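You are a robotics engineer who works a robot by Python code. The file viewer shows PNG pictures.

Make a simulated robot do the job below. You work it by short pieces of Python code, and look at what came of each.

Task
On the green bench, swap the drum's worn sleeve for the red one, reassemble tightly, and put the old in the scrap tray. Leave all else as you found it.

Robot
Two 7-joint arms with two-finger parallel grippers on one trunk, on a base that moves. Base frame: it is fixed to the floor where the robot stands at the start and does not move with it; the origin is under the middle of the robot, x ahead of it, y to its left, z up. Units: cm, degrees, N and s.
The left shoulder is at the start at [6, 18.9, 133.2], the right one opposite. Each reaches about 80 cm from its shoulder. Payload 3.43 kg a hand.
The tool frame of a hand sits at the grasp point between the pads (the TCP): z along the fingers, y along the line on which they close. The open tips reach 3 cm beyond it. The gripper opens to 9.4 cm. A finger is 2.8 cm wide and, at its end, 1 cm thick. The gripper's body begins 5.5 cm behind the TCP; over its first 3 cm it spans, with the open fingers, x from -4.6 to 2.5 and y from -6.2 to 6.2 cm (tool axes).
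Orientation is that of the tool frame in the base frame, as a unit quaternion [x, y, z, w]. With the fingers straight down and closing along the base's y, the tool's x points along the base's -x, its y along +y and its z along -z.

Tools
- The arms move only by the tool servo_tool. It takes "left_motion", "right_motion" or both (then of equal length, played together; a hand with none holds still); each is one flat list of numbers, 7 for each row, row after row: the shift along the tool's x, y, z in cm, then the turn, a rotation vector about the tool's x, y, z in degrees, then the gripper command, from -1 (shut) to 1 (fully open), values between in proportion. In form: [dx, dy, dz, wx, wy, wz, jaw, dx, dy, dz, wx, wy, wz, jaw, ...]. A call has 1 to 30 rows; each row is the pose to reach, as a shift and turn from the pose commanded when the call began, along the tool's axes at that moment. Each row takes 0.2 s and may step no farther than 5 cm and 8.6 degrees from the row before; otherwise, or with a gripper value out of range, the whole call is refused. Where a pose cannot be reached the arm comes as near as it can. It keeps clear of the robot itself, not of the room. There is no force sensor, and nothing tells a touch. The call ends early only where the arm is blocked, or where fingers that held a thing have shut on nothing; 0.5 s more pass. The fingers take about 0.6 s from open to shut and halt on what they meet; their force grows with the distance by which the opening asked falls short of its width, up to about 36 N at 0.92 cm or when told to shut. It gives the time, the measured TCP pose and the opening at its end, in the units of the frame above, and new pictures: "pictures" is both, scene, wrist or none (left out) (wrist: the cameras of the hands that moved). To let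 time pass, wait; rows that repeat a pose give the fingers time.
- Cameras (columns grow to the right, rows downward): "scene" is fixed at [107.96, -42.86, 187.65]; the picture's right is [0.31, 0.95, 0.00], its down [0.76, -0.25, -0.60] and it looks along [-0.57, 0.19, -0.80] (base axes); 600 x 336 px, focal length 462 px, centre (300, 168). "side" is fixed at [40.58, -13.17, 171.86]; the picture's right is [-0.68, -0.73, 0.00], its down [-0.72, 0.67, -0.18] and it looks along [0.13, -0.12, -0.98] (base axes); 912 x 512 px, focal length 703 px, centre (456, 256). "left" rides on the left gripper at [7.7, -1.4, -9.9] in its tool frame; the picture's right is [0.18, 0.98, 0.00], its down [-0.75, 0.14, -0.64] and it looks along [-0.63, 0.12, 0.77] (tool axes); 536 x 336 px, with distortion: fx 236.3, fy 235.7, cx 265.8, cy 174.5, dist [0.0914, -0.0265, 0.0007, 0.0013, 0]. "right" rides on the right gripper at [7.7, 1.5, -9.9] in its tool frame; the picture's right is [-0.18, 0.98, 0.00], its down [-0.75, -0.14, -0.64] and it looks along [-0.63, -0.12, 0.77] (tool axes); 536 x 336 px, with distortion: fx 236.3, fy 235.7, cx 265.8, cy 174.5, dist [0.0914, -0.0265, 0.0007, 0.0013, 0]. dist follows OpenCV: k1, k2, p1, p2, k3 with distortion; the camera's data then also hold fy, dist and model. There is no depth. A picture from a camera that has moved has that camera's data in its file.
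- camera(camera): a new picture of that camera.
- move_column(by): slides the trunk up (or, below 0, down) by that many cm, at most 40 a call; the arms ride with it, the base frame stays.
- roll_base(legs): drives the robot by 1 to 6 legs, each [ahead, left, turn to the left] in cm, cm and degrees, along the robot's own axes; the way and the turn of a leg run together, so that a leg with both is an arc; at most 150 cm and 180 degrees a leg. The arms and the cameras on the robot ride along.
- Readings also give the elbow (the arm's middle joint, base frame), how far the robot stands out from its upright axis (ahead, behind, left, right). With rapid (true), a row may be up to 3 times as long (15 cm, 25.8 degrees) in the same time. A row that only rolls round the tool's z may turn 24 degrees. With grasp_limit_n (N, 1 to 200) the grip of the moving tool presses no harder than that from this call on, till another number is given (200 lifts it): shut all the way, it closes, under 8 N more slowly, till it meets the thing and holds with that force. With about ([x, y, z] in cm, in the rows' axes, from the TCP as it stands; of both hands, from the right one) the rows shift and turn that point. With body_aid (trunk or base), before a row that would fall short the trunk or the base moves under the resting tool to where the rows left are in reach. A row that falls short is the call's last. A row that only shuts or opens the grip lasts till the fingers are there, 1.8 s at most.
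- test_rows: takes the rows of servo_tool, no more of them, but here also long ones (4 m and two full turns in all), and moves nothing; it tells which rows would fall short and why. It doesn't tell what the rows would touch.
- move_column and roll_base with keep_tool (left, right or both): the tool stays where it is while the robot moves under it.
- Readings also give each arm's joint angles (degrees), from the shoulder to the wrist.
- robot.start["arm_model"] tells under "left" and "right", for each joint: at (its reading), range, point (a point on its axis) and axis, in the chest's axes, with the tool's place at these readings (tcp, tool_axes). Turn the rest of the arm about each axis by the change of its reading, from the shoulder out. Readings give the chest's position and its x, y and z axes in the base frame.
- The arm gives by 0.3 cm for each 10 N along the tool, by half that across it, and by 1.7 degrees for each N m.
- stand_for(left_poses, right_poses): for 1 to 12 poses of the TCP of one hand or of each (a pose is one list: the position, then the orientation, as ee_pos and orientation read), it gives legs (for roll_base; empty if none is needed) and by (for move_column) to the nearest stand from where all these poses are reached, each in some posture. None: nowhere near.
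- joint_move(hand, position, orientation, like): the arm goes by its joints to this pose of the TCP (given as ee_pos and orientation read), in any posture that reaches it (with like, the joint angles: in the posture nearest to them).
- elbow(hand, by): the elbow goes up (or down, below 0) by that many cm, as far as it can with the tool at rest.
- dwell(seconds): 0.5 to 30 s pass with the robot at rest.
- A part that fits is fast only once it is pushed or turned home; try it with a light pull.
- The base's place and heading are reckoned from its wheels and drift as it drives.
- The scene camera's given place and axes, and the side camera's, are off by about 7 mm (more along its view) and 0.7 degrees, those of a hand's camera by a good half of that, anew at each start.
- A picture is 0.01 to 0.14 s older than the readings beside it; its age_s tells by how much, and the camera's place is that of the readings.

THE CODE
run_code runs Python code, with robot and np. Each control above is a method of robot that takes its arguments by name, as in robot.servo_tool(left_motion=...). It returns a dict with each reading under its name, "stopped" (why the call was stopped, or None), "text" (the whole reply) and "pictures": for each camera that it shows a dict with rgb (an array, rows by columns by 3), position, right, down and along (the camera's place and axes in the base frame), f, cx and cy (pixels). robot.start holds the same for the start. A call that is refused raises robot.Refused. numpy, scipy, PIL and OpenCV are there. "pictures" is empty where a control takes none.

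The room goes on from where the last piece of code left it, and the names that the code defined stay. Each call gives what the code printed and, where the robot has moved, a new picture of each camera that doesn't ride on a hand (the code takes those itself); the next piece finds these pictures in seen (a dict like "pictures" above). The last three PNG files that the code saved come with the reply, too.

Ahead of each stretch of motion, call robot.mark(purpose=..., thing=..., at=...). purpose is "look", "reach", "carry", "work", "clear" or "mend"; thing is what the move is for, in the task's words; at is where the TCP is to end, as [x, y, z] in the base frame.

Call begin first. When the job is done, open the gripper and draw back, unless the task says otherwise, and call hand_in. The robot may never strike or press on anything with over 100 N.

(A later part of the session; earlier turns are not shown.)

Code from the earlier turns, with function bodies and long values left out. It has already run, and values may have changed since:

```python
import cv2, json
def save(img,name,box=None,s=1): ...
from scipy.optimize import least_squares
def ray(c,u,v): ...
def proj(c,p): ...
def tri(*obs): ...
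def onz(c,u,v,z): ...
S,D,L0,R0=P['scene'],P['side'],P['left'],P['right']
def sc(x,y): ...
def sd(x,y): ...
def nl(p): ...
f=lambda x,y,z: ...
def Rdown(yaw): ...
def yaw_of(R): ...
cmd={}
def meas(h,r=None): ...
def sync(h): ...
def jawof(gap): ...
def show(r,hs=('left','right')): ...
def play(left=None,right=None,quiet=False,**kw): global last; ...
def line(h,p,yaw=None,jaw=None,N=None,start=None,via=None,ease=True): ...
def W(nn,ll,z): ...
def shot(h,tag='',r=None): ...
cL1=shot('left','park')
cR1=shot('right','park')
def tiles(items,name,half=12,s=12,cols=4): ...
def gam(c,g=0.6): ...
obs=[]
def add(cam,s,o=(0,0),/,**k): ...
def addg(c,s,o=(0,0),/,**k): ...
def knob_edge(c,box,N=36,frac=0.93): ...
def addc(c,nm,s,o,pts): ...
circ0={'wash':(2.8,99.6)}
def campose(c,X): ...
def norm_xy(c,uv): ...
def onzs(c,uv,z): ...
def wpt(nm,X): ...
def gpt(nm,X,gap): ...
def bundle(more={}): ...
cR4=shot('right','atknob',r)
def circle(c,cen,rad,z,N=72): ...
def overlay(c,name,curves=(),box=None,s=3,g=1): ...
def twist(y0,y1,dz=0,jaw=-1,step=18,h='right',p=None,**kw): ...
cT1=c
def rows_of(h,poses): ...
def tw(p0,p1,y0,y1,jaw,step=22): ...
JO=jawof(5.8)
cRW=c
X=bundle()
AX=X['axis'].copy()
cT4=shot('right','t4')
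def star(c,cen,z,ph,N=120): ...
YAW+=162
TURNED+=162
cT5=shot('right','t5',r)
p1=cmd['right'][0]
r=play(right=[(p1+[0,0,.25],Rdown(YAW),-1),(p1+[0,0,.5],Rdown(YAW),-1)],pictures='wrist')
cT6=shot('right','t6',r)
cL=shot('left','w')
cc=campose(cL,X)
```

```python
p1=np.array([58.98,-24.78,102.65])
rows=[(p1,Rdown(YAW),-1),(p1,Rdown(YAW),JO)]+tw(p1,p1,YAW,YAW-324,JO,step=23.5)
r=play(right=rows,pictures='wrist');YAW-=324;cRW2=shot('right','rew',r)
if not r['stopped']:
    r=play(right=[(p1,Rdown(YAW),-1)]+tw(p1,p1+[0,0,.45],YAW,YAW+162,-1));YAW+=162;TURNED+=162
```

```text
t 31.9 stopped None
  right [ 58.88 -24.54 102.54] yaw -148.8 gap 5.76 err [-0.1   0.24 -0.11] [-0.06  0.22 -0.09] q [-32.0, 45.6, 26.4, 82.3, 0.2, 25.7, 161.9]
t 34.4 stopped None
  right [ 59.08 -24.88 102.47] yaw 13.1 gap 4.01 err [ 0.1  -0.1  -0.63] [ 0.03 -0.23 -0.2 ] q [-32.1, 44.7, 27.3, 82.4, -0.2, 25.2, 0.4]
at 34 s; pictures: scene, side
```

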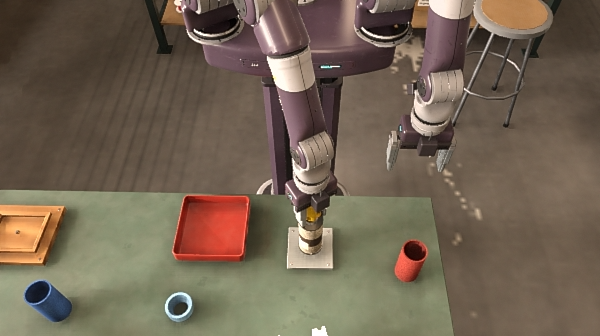

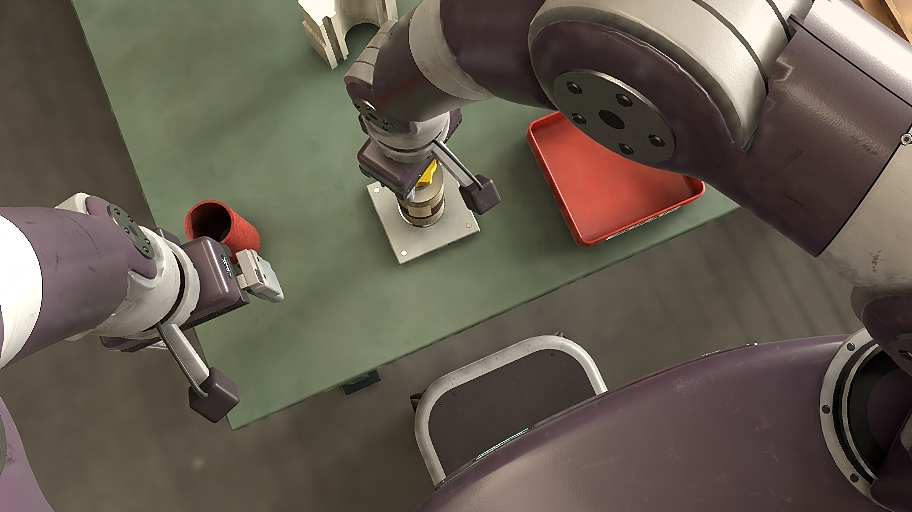

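```python
cT7=shot('right','t7');cL=shot('left','w')
cc=campose(cRW2,X);overlay(cRW2,'a.png',[star(cc,AX,101.9,11.3+608),circle(cc,AX,2.82,98.28)],(130,0,400,240),4)
cc=campose(cT7,X);overlay(cT7,'b.png',[star(cc,AX,101.9,11.3+TURNED),circle(cc,AX,2.82,98.28)],(130,0,400,240),4)
save(np.hstack([S['rgb'][195:260,290:335],seen['scene']['rgb'][195:260,290:335]]),'c.png',None,14)
def reg(a,b,box):
    x0,y0,x1,y1=box
    g=lambda c: cv2.GaussianBlur(cv2.cvtColor(np.asarray(c['rgb']).astype(np.uint8),cv2.COLOR_RGB2GRAY).astype(np.float32),(0,0),1)[y0:y1,x0:x1]
    M=np.eye(2,3,dtype=np.float32);cc_,M=cv2.findTransformECC(g(a),g(b),M,cv2.MOTION_TRANSLATION,(3,100,1e-6),None,1);return M[:,2],round(cc_,3)
print(reg(cRW,cRW2,(190,10,345,75)),reg(cRW,cRW2,(220,75,320,105)))
for c in (cR4,cRW,cRW2):
    uv=knob_edge(c,(220,112,320,205),N=60,frac=0.88);cc=campose(c,X)
    def f(x):
        p,s=onzs(cc,uv,x[2]);d=p[:,:2]-x[:2];a=np.arctan2(d[:,1],d[:,0]);return (np.hypot(*d.T)-X['knob'][1]-X['knob'][2]*np.cos(6*(a-np.radians(x[3]))))*20
    b=min((least_squares(f,[*AX,102,ph],loss='soft_l1') for ph in (0,20,40)),key=lambda s:s.cost);print(b.x,b.cost)
```

```text
(array([ 2.  , -0.37], dtype=float32), 0.987) (array([ 2.13, -1.15], dtype=float32), 0.985)
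[ 59.03 -24.62 102.01  11.94] 6.000349872724499
[ 58.63 -24.82 101.63  -4.21] 6.101226057979134
[ 58.47 -24.91 101.66  19.67] 5.175684479726277
at 34 s; pictures: a.png, b.png, c.png
```

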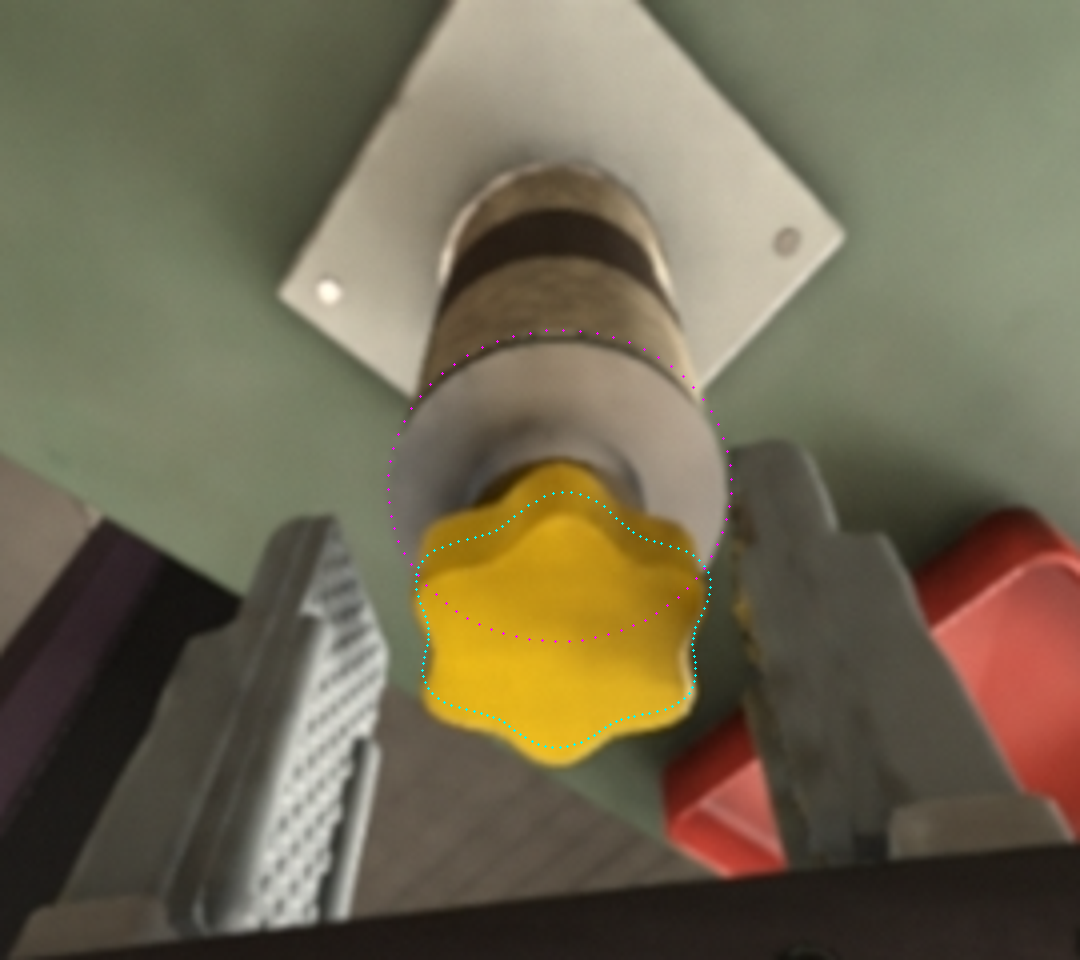

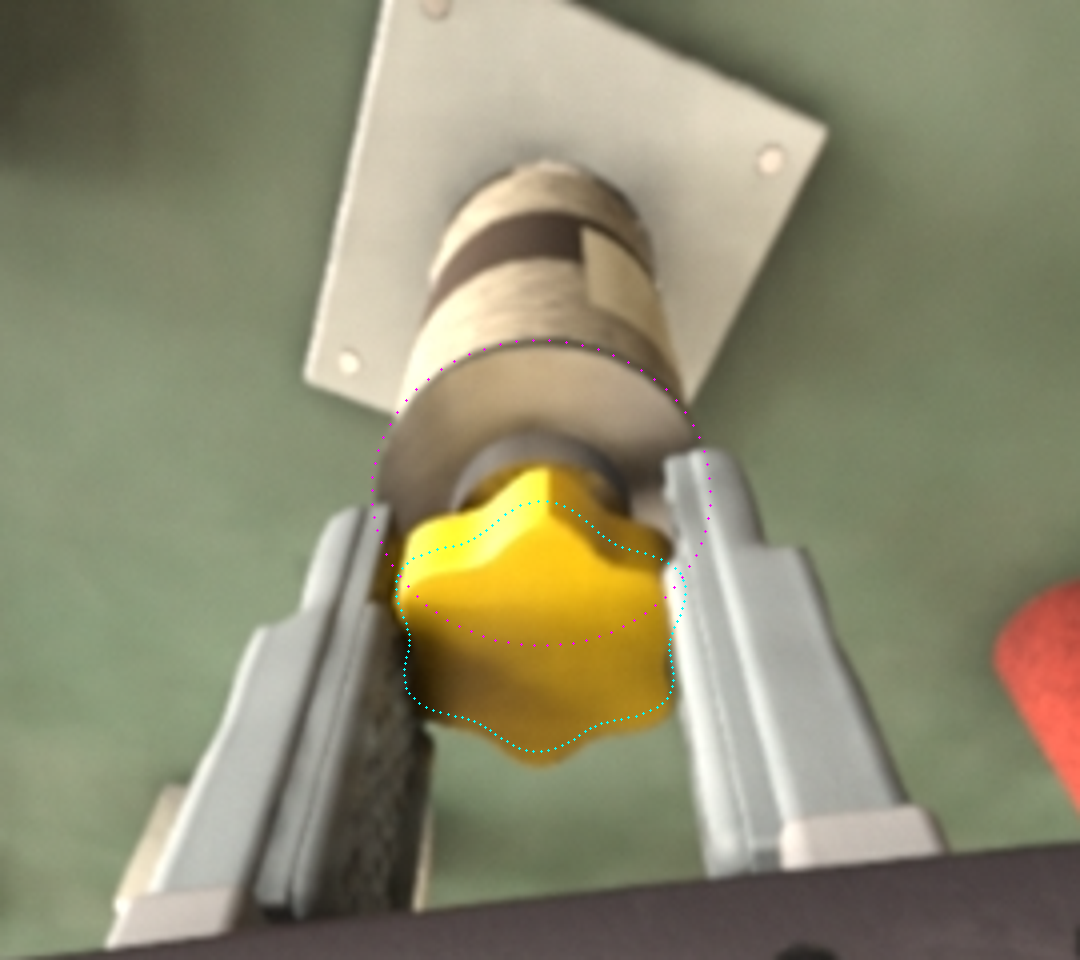

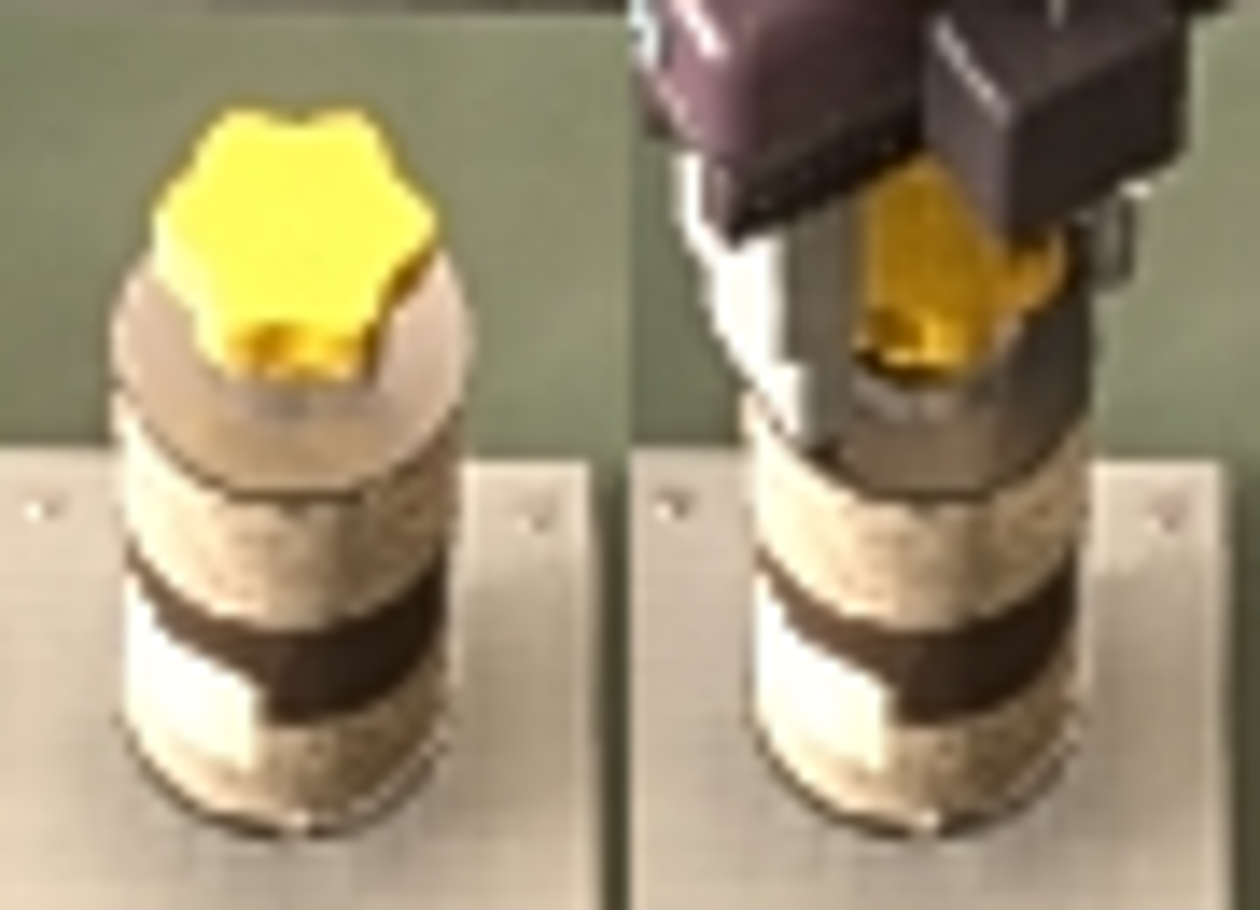

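```python
p1=cmd['right'][0]
r=play(right=tw(p1,p1+[0,0,.05],YAW,YAW+162,-1),pictures='wrist');YAW+=162;TURNED+=162
cT8=shot('right','t8',r);cL=shot('left','w')
cc=campose(cT8,X);overlay(cT8,'a.png',[star(cc,AX,101.9,11.3+TURNED),circle(cc,AX,2.82,98.28)],(130,0,400,240),3)
cc=campose(cL,X);overlay(cL,'b.png',[star(cc,AX,101.9,11.3+TURNED),circle(cc,AX,2.82,98.28)],(0,60,110,160),7,g=0.7)
```

```text
t 36.5 stopped None
  right [ 58.93 -24.79 102.71] yaw 175.3 gap 4.01 err [-0.05 -0.01 -0.44] [ 0.    0.11 -0.  ] q [-32.0, 44.3, 28.2, 81.6, -0.1, 25.9, -161.9]
at 36 s; pictures: scene, side, a.png, b.png
```

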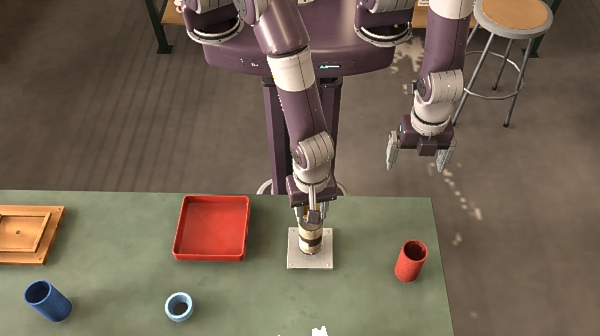

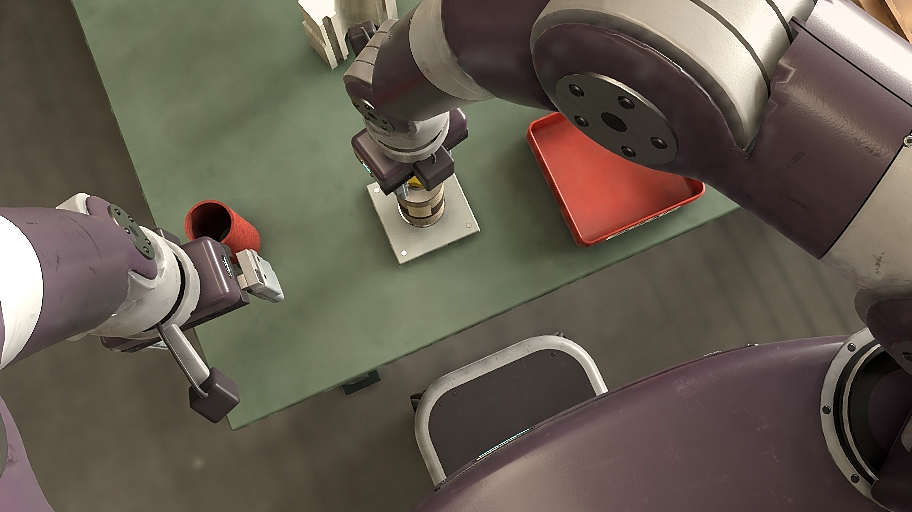

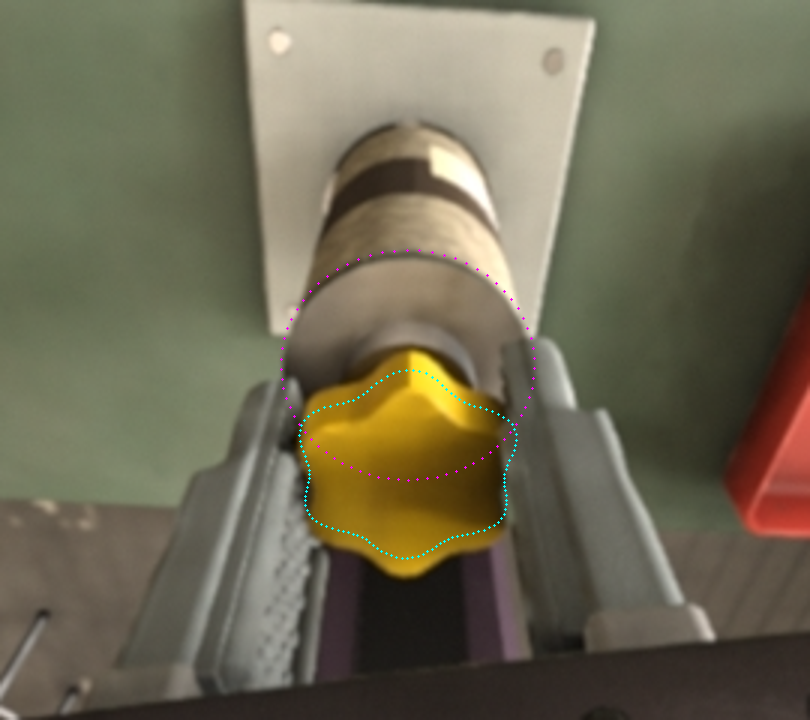

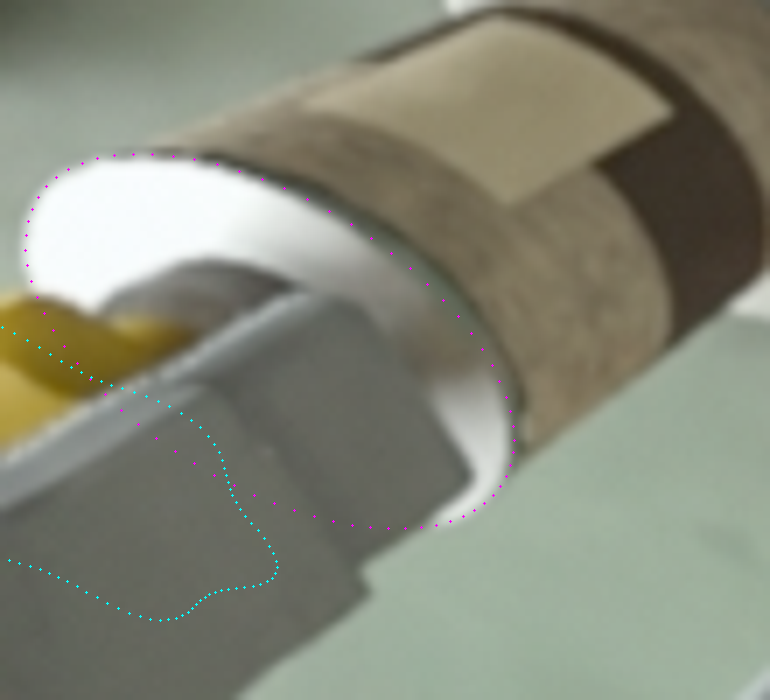

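```python
def unscrew_stroke(z):
    global YAW,TURNED
    p1=np.array([59.0,-24.85,z])
    rows=[(p1,Rdown(YAW),-1),(p1,Rdown(YAW),JO)]+tw(p1,p1,YAW,YAW-324,JO,step=23.5)
    r=play(right=rows);YAW-=324
    if r['stopped']: return 'stop'
    r=play(right=[(p1,Rdown(YAW),-1)]+tw(p1,p1+[0,0,.5],YAW,YAW+162,-1));YAW+=162;TURNED+=162
    if r['stopped']: return 'stop'
    if meas('right')[0][2]-cmd['right'][0][2]>-0.22: return 'free'
    r=play(right=tw(p1+[0,0,.5],p1+[0,0,.6],YAW,YAW+162,-1));YAW+=162;TURNED+=162
    if r['stopped']: return 'stop'
    if meas('right')[0][2]-cmd['right'][0][2]>-0.22: return 'free'
    return 'held'
def look2():
    global cR_,cL_
    cR_=shot('right');cL_=shot('left')
    cc=campose(cR_,X);overlay(cR_,'a.png',[circle(cc,AX,2.82,98.28)],(130,0,400,240),3)
    cc=campose(cL_,X);overlay(cL_,'b.png',[circle(cc,AX,2.82,98.28)],(0,60,110,160),7,g=0.7)
print(unscrew_stroke(102.8),TURNED);look2()
```

```text
t 40.3 stopped None
  right [ 58.94 -24.65 102.73] yaw -148.9 gap 5.78 err [-0.06  0.2  -0.07] [-0.14  0.08 -0.23] q [-32.3, 45.6, 26.4, 82.5, -0.6, 25.6, 163.0]
t 42.9 stopped None
  right [ 59.1  -24.88 102.77] yaw 13.3 gap 3.97 err [ 0.1  -0.03 -0.53] [0.11 0.01 0.03] q [-31.9, 44.6, 27.4, 82.3, 0.2, 25.4, -0.4]
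t 44.8 stopped None
  right [ 59.03 -24.9  102.87] yaw 175.1 gap 3.97 err [ 0.03 -0.05 -0.53] [-0.34  0.01 -0.23] q [-32.1, 44.4, 28.0, 81.5, -0.7, 25.9, -161.1]
held 1256
at 45 s; pictures: scene, side, a.png, b.png
```

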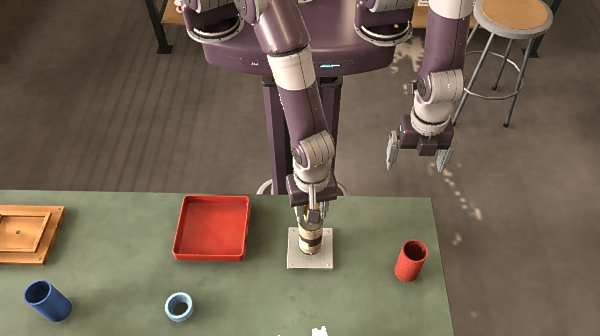

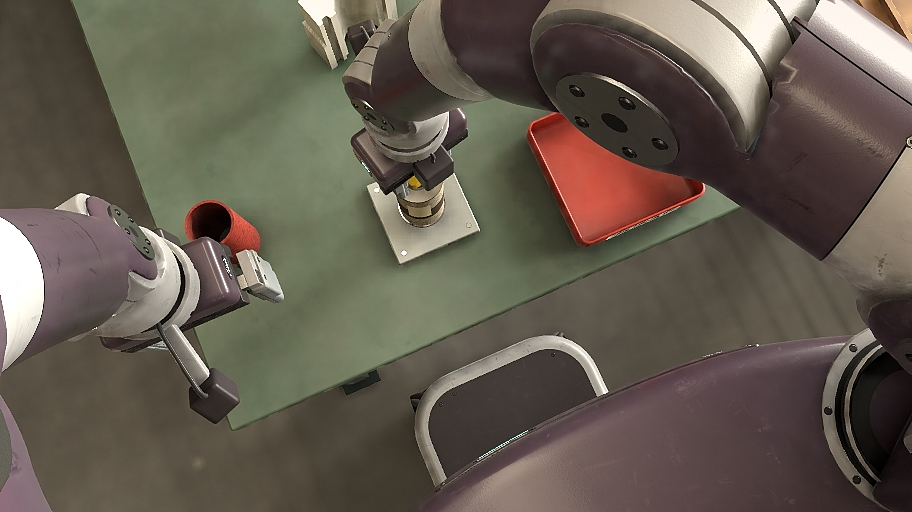

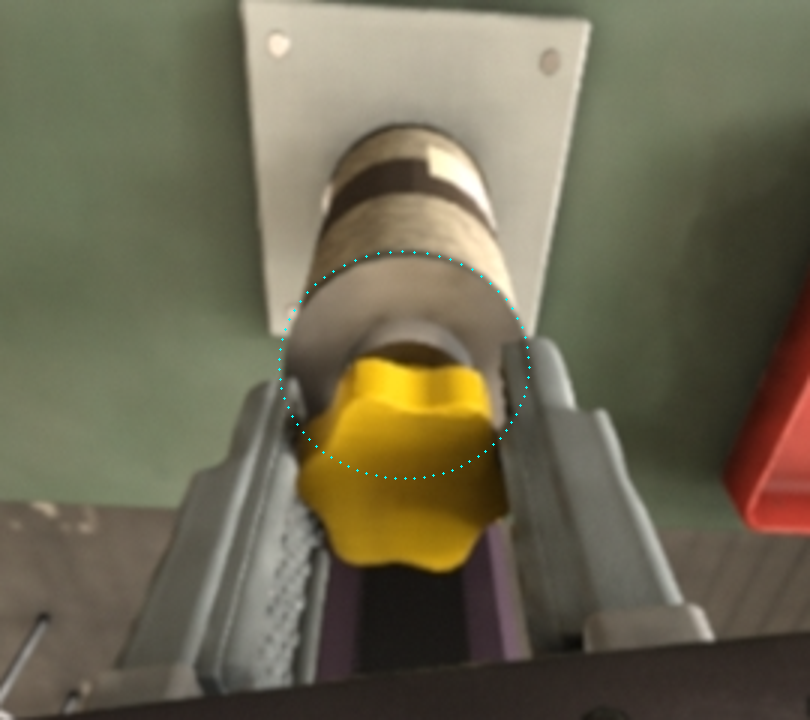

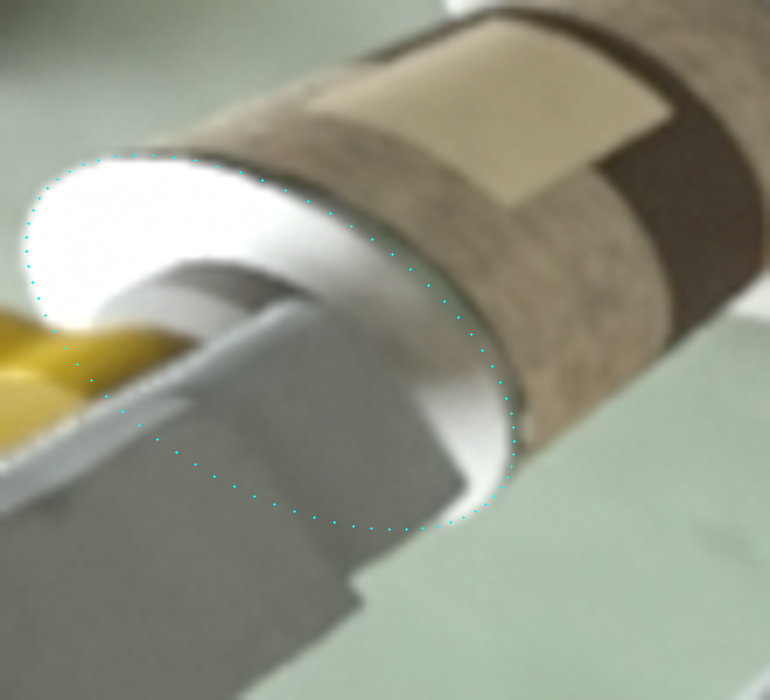

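```python
print(unscrew_stroke(102.95),TURNED);look2()
```

```text
t 48.7 stopped None
  right [ 58.85 -24.67 102.89] yaw -148.8 gap 5.75 err [-0.15  0.18 -0.06] [-0.03  0.11 -0.09] q [-32.1, 45.9, 25.9, 82.6, -0.2, 25.7, 162.2]
t 51.1 stopped None
  right [ 59.02 -24.86 103.11] yaw 13.1 gap 3.96 err [ 0.02 -0.01 -0.34] [-0.23 -0.03 -0.2 ] q [-32.1, 44.9, 26.8, 82.7, -0.6, 25.4, 0.7]
t 53.3 stopped None
  right [ 58.89 -24.7  103.44] yaw 175.5 gap 3.96 err [-0.11  0.15 -0.11] [0.   0.11 0.23] q [-32.0, 44.2, 27.3, 82.2, 0.1, 26.2, -162.4]
free 1580
at 53 s; pictures: scene, side, a.png, b.png
```

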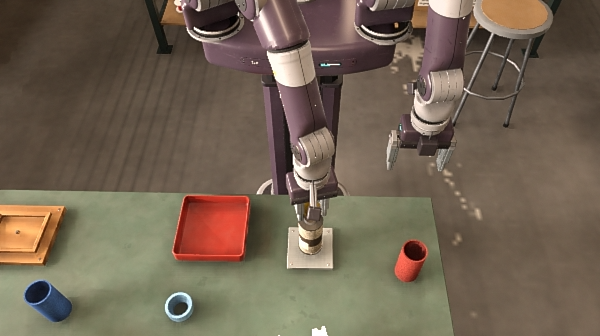

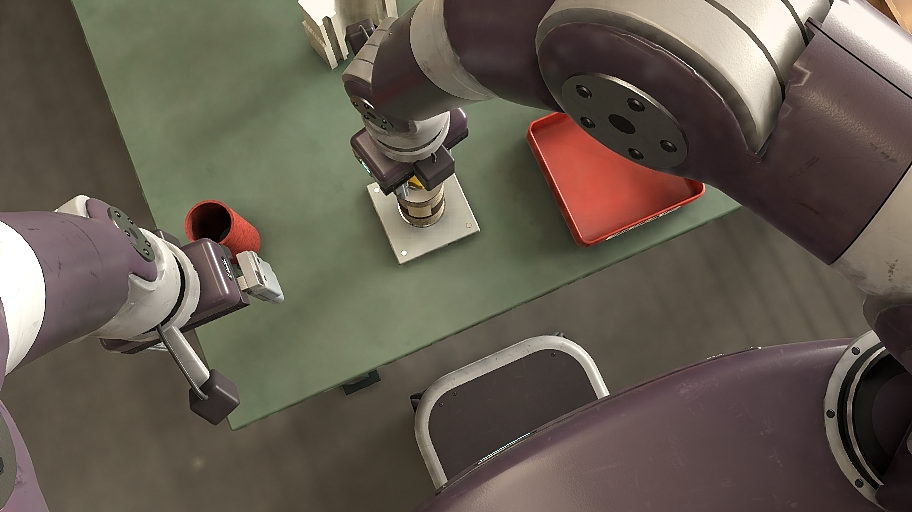

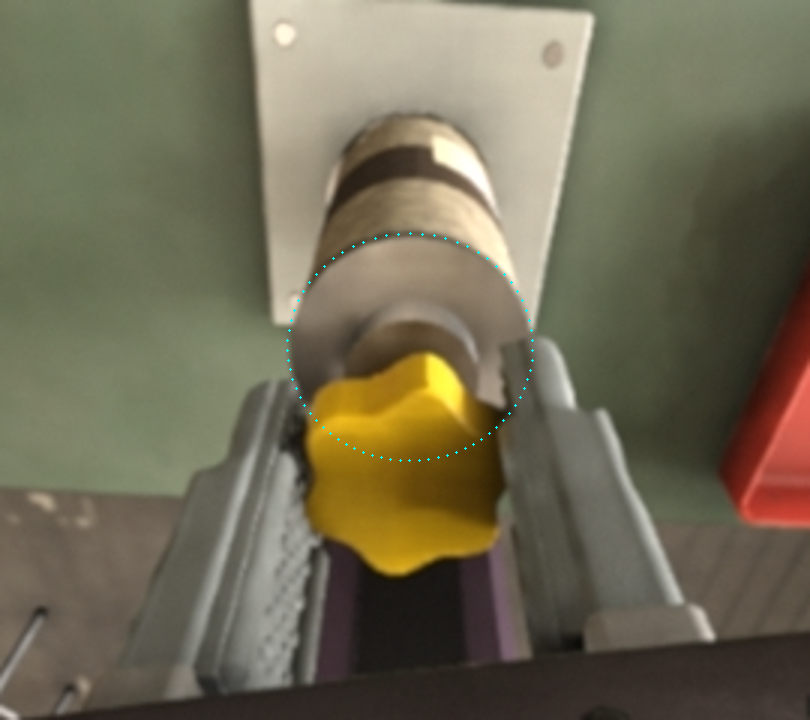

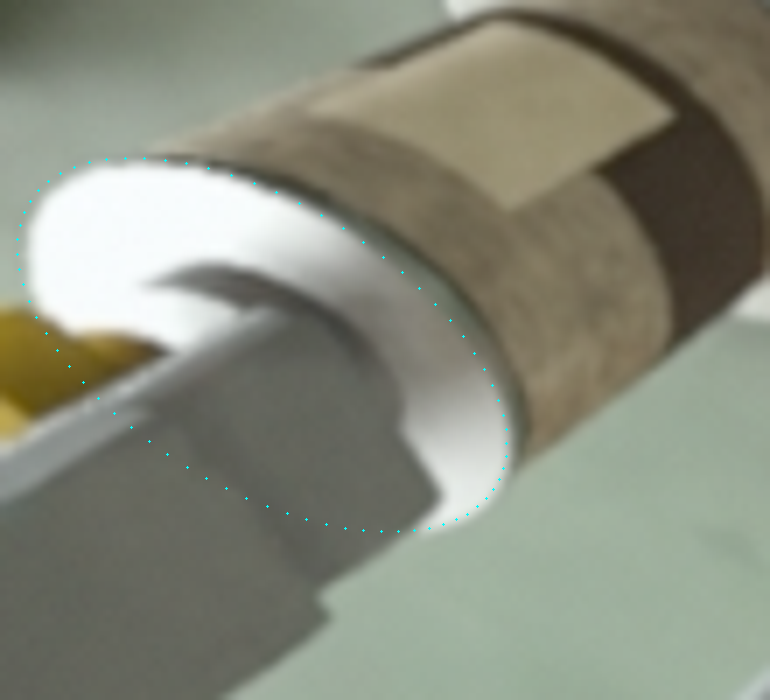

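```python
cFree=cR_
KP=W(72,-15,0);print(KP)
robot.mark(purpose='carry',thing="the drum's knob (off the spindle, onto the bench)",at=[float(KP[0]),float(KP[1]),87.3])
p1=cmd['right'][0]
r=play(right=line('right',p1+[0,0,.8],N=2,ease=False))
if meas('right')[0][2]-cmd['right'][0][2]>-0.35:
    r=play(right=line('right',p1+[0,0,4.5],N=5))
cR_=shot('right');cL_=shot('left');cKup=cR_;cLup=cL_
cc=campose(cR_,X);overlay(cR_,'a.png',[circle(cc,AX,2.82,98.28)],(130,0,400,240),4)
cc=campose(cL_,X);overlay(cL_,'b.png',[circle(cc,AX,2.82,98.28)],(0,60,110,190),8,g=0.7)
cS=robot.camera(camera='scene')['pictures']['scene'];save(cS['rgb'],'c.png',(275,165,350,260),10)
```

```text
[ 62.87 -38.16   0.  ]
t 54.1 stopped None
  right [ 58.89 -24.66 104.37] yaw 175.4 gap 3.96 err [-0.11  0.19  0.02] [0.12 0.11 0.11] q [-31.9, 43.0, 27.1, 82.9, 0.2, 27.0, -162.4]
t 55.3 stopped None
  right [ 58.89 -24.66 108.  ] yaw 175.3 gap 3.96 err [-0.11  0.19 -0.05] [ 0.12  0.11 -0.  ] q [-32.0, 38.0, 25.9, 85.5, 0.2, 30.5, -162.3]
at 55 s; pictures: scene, side, a.png, b.png, c.png
```

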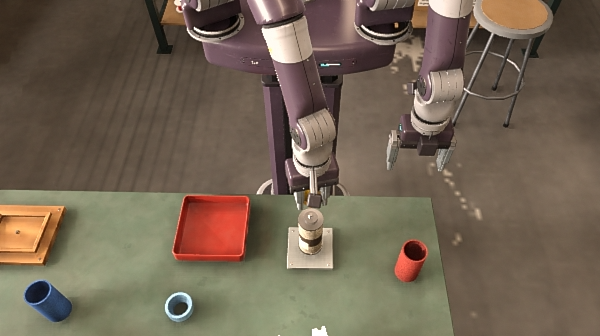

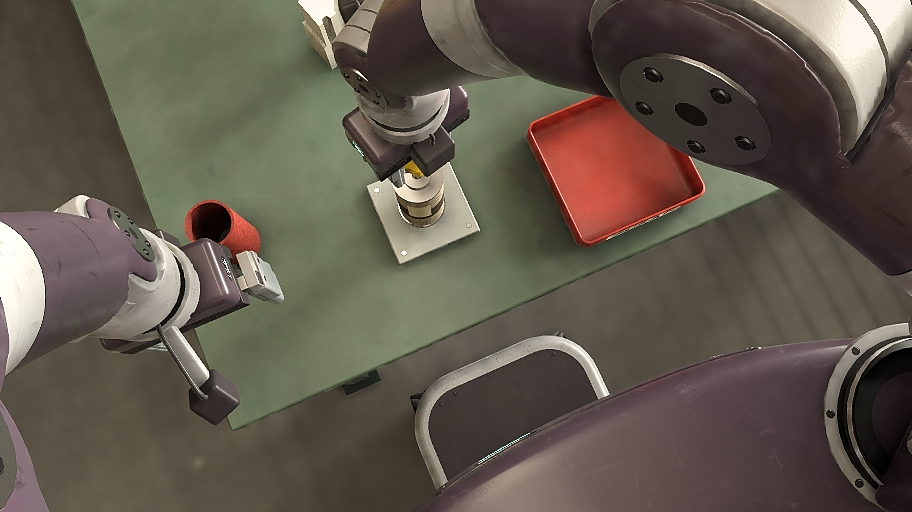

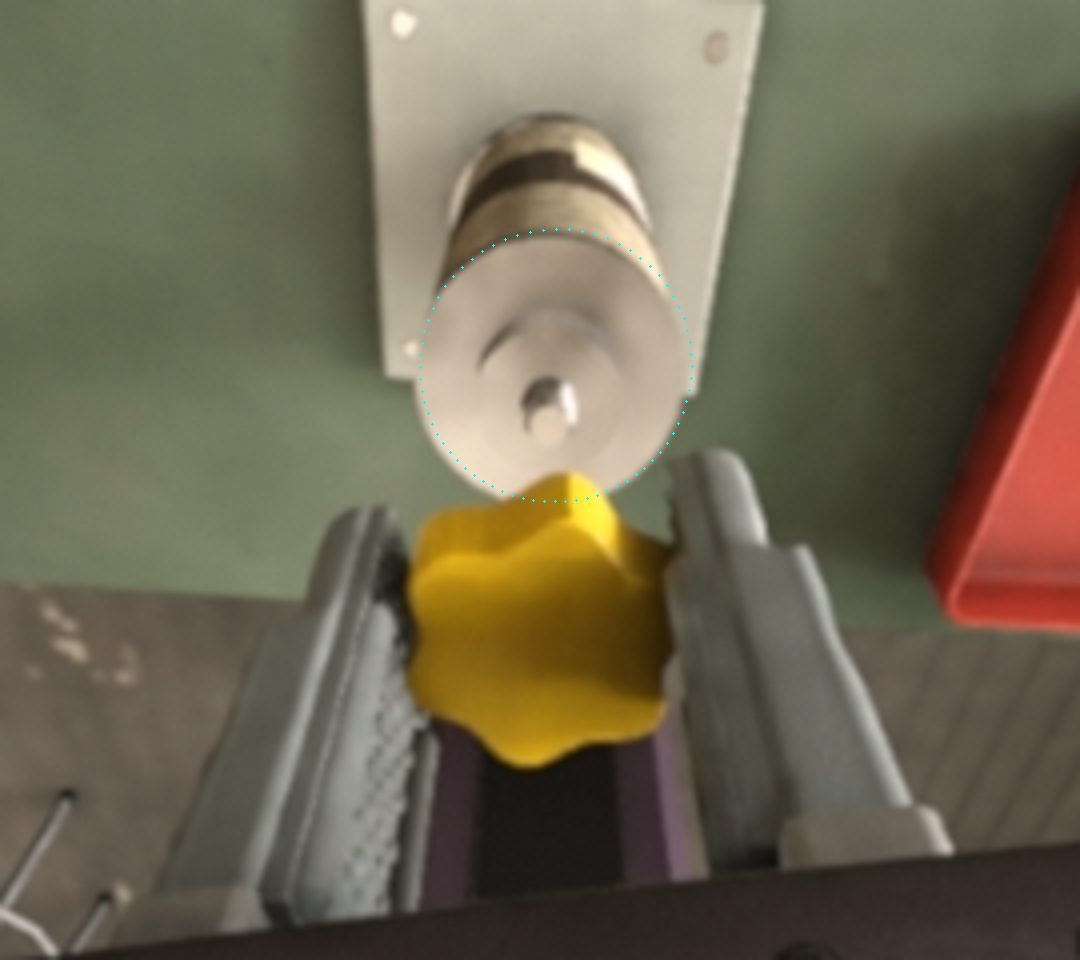

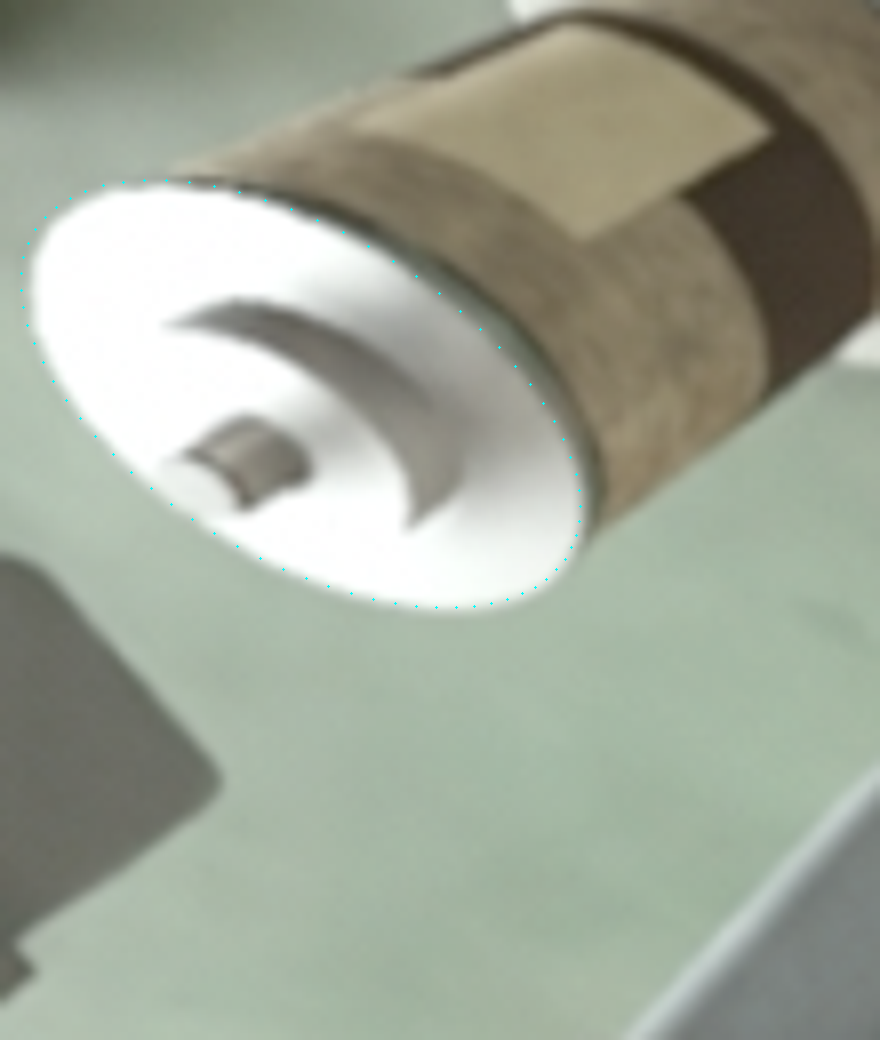

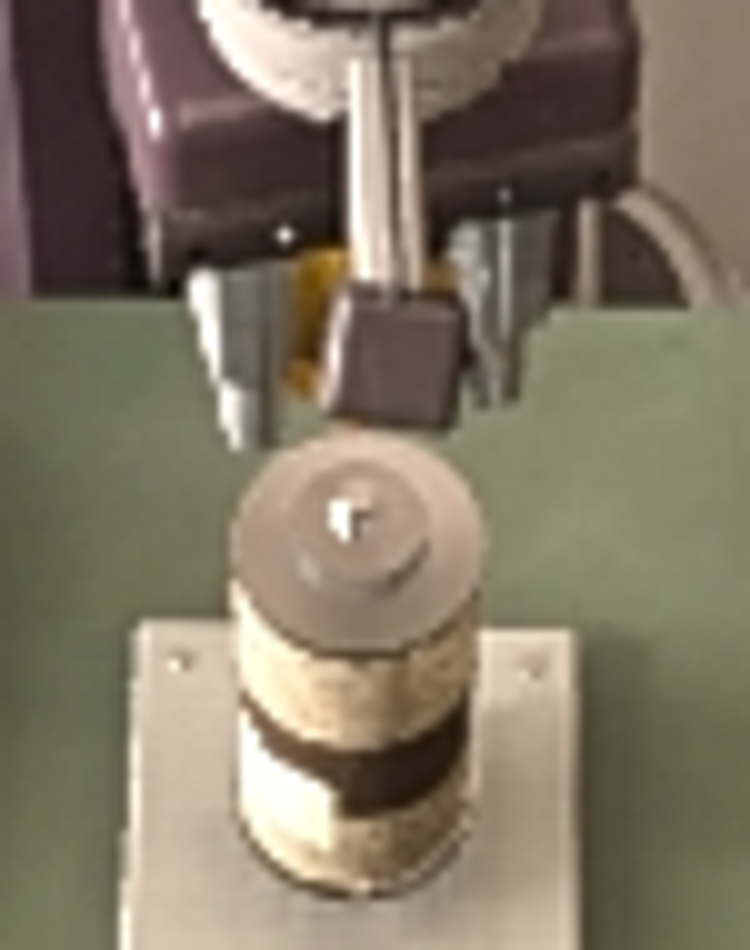

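```python
add(cKup,4,(130,0),sc=(403,22),sd=(716,47),sb=(412,349),b=(385,377))
addc(cKup,'wash',4,(130,0),[(415,370),(438,290),(490,248),(555,235),(620,252),(668,296),(690,365),(676,432),(640,473),(440,450),(480,487)])
addc(cKup,'boss',4,(130,0),[(479,382),(492,346),(520,325),(612,352),(622,390),(610,425),(490,420),(550,456)])
addc(cKup,'stud',4,(130,0),[(526,423),(547,402),(568,423),(547,445)])
cL_=cLup
cc=campose(cL_,X)
it=[(cL_,*proj(cc,wpt(k,X))[0],k) for k in('sa','sb','sc','a','b','c')];tiles(it,'a.png',half=8,s=16,cols=3)
print(tri((campose(S,X),260+1026/6,180+105/6),(campose(D,X),232,429),(campose(L0,X),524/1.7,259/1.7)))
save(gam(L0)['rgb'],'b.png',(280,125,340,185),12)
cc=campose(cR1,X);overlay(cR1,'c.png',[proj(cc,[wpt('d',X)-[0,0,k] for k in (0,.5,1,1.5)])],(480,70,530,110),16)
```

```text
(array([54.28, 10.33, 83.9 ]), [0.36, 0.06, 0.38])
at 55 s; pictures: a.png, b.png, c.png
```

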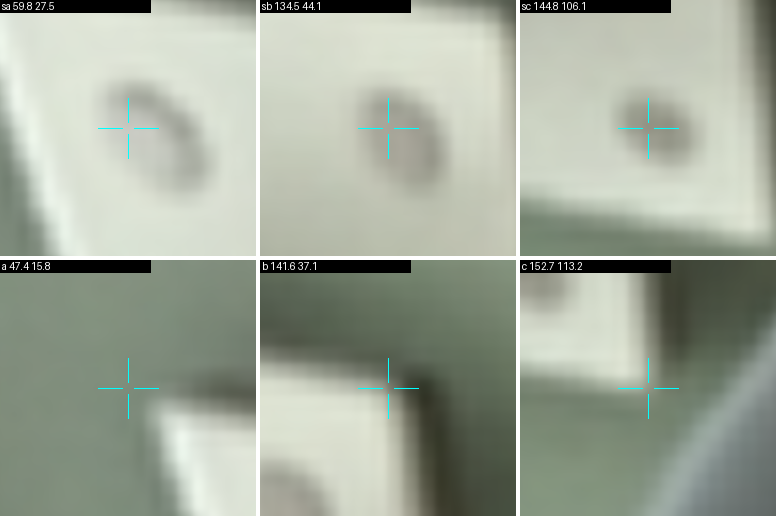

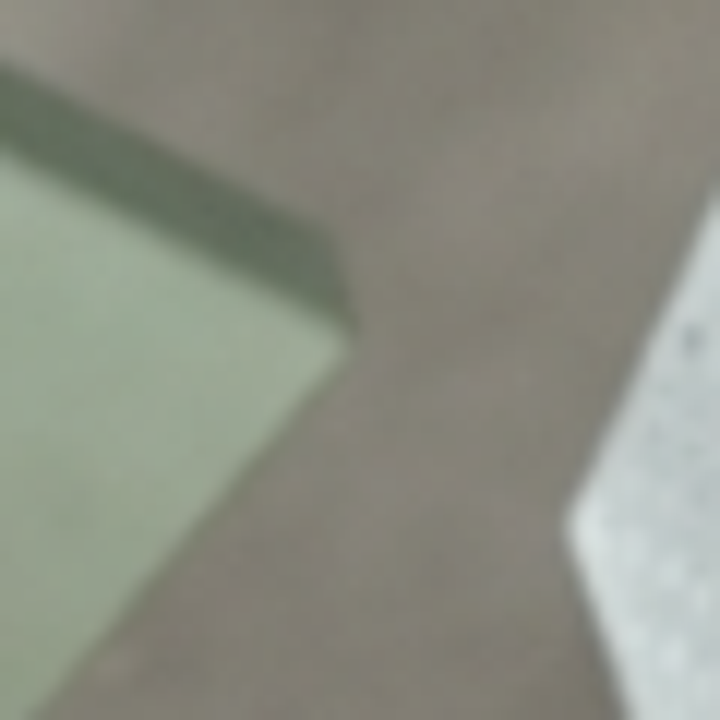

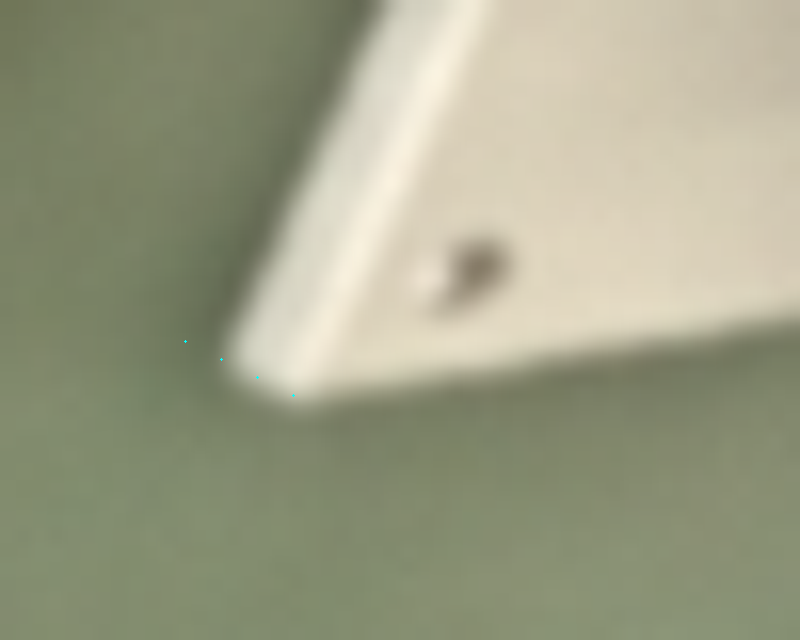

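```python
add(cLup,1,sa=(61.3,28.2),sb=(135.2,44.9),sc=(145.2,106.1),a=(49,16.8),b=(142.3,36.7),c=(153,113.4))
addc(cLup,'wash',8,(0,60),[(31,295),(55,222),(150,184),(300,212),(450,305),(555,420),(583,510),(550,582),(460,611),(300,575),(130,465)])
addc(cLup,'boss',8,(0,60),[(175,326),(250,338),(320,378),(380,440),(410,495),(406,525)])
addc(cLup,'stud',8,(0,60),[(165,466),(190,458),(222,478),(238,505)])
circ0.update(boss=(1.4,99),stud=(.42,99.9))
X=bundle();AX=X['axis'].copy()
path=line('right',[KP[0],KP[1],88.6],yaw=130,N=14,via=[[KP[0]-1,KP[1]+3,108],[KP[0],KP[1],104]])
print(robot.test_rows(right_motion=rows_of('right',path))['text'])
for p,R,j in path: print(p,round(np.linalg.norm(p[:2]-AX),1))
```

```text
left [ 0.1  -0.12  0.11  0.13  0.07 -0.09] +- [0.02 0.06 0.09 0.1  0.1  0.08]
right [ 0.01 -0.05  0.12  0.13 -0.09 -0.22] +- [0.02 0.06 0.09 0.08 0.08 0.07]
scene [ 0.42  0.53  0.33 -0.01 -0.61 -0.52] +- [0.46 0.46 0.54 0.24 0.24 0.27]
side [ 0.07  0.27  0.9  -0.12  0.05 -0.78] +- [0.2  0.21 0.28 0.14 0.13 0.18]
odo [ 0.19 -0.09  0.67] +- [0.13 0.27 0.41]
axis [ 59.   -24.73] +- [0.02 0.02]
knob [101.91   1.98   0.16  11.41] +- [0.1  0.02 0.01 0.67]
plate [ 84.96 -18.58   5.42   4.39] +- [0.12 0.1  0.01 0.01]
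tip [1.38 2.93 0.08] +- [0.02 0.09 0.02]
bolt [ 2.3   2.2   4.02 -6.37  2.28  4.72 -5.52] +- [0.07 0.03 0.05 0.11 0.07 0.06 0.11]
wash [ 2.82 98.33] +- [0.01 0.11]
boss [ 1.42 99.1 ] +- [0.03 0.12]
stud [  0.41 100.34] +- [0.04 0.12]
rms [0.83, 0.82, 0.48]
every row is in reach
[ 59.36 -26.14 108.02] 1.5
[ 59.8  -27.71 107.91] 3.1
[ 60.28 -29.4  107.66] 4.9
[ 60.77 -31.11 107.21] 6.6
[ 61.23 -32.72 106.5 ] 8.3
[ 61.65 -34.16 105.47] 9.8
[ 62.01 -35.37 104.08] 11.1
[ 62.3  -36.34 102.33] 12.1
[ 62.53 -37.07 100.24] 12.8
[ 62.68 -37.57  97.88] 13.4
[ 62.78 -37.89  95.37] 13.7
[ 62.84 -38.07  92.85] 13.9
[ 62.86 -38.14  90.52] 14.0
[ 62.87 -38.16  88.6 ] 14.0
at 55 s; pictures: scene, side
```

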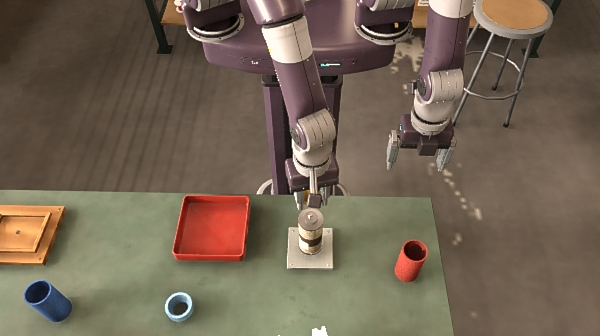

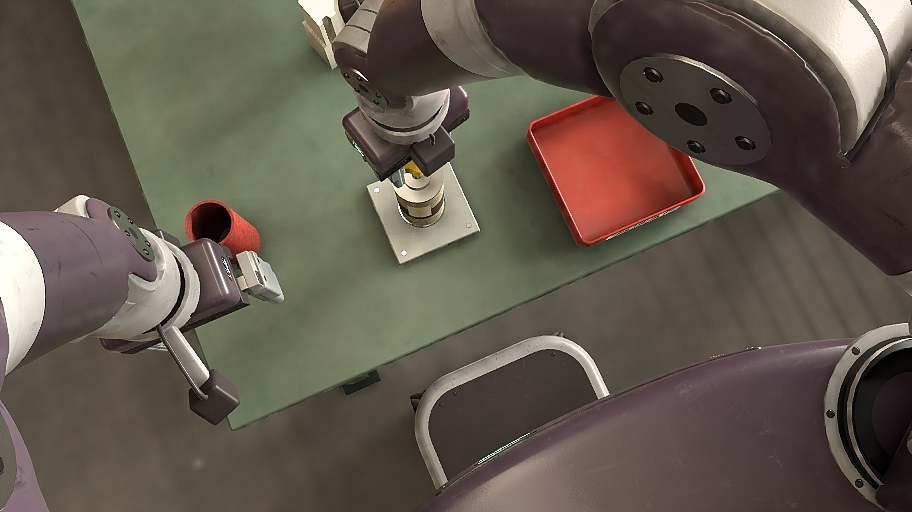

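```python
KP=W(74,-16,0)
robot.mark(purpose='carry',thing="the drum's knob (onto the bench)",at=[float(KP[0]),float(KP[1]),87.2])
path=line('right',[KP[0],KP[1],88.3],yaw=150,N=13,via=[[KP[0]-1,KP[1]+3,108],[KP[0],KP[1],104]])
path+=[(np.array([KP[0],KP[1],z]),Rdown(150),-1) for z in (87.7,87.35,87.15)]
r=play(right=path,pictures='wrist');cKdown=shot('right','kdown',r);YAW=150
save(cKdown['rgb'],'a.png',None,2.5)
```

```text
t 58.9 stopped None
  right [ 64.34 -39.57  87.22] yaw 150.3 gap 3.96 err [-0.08  0.2   0.07] [-0.22  0.06  0.34] q [-12.6, 81.5, 19.0, 50.3, -0.4, 29.1, -156.1]
at 59 s; pictures: scene, side, a.png
```

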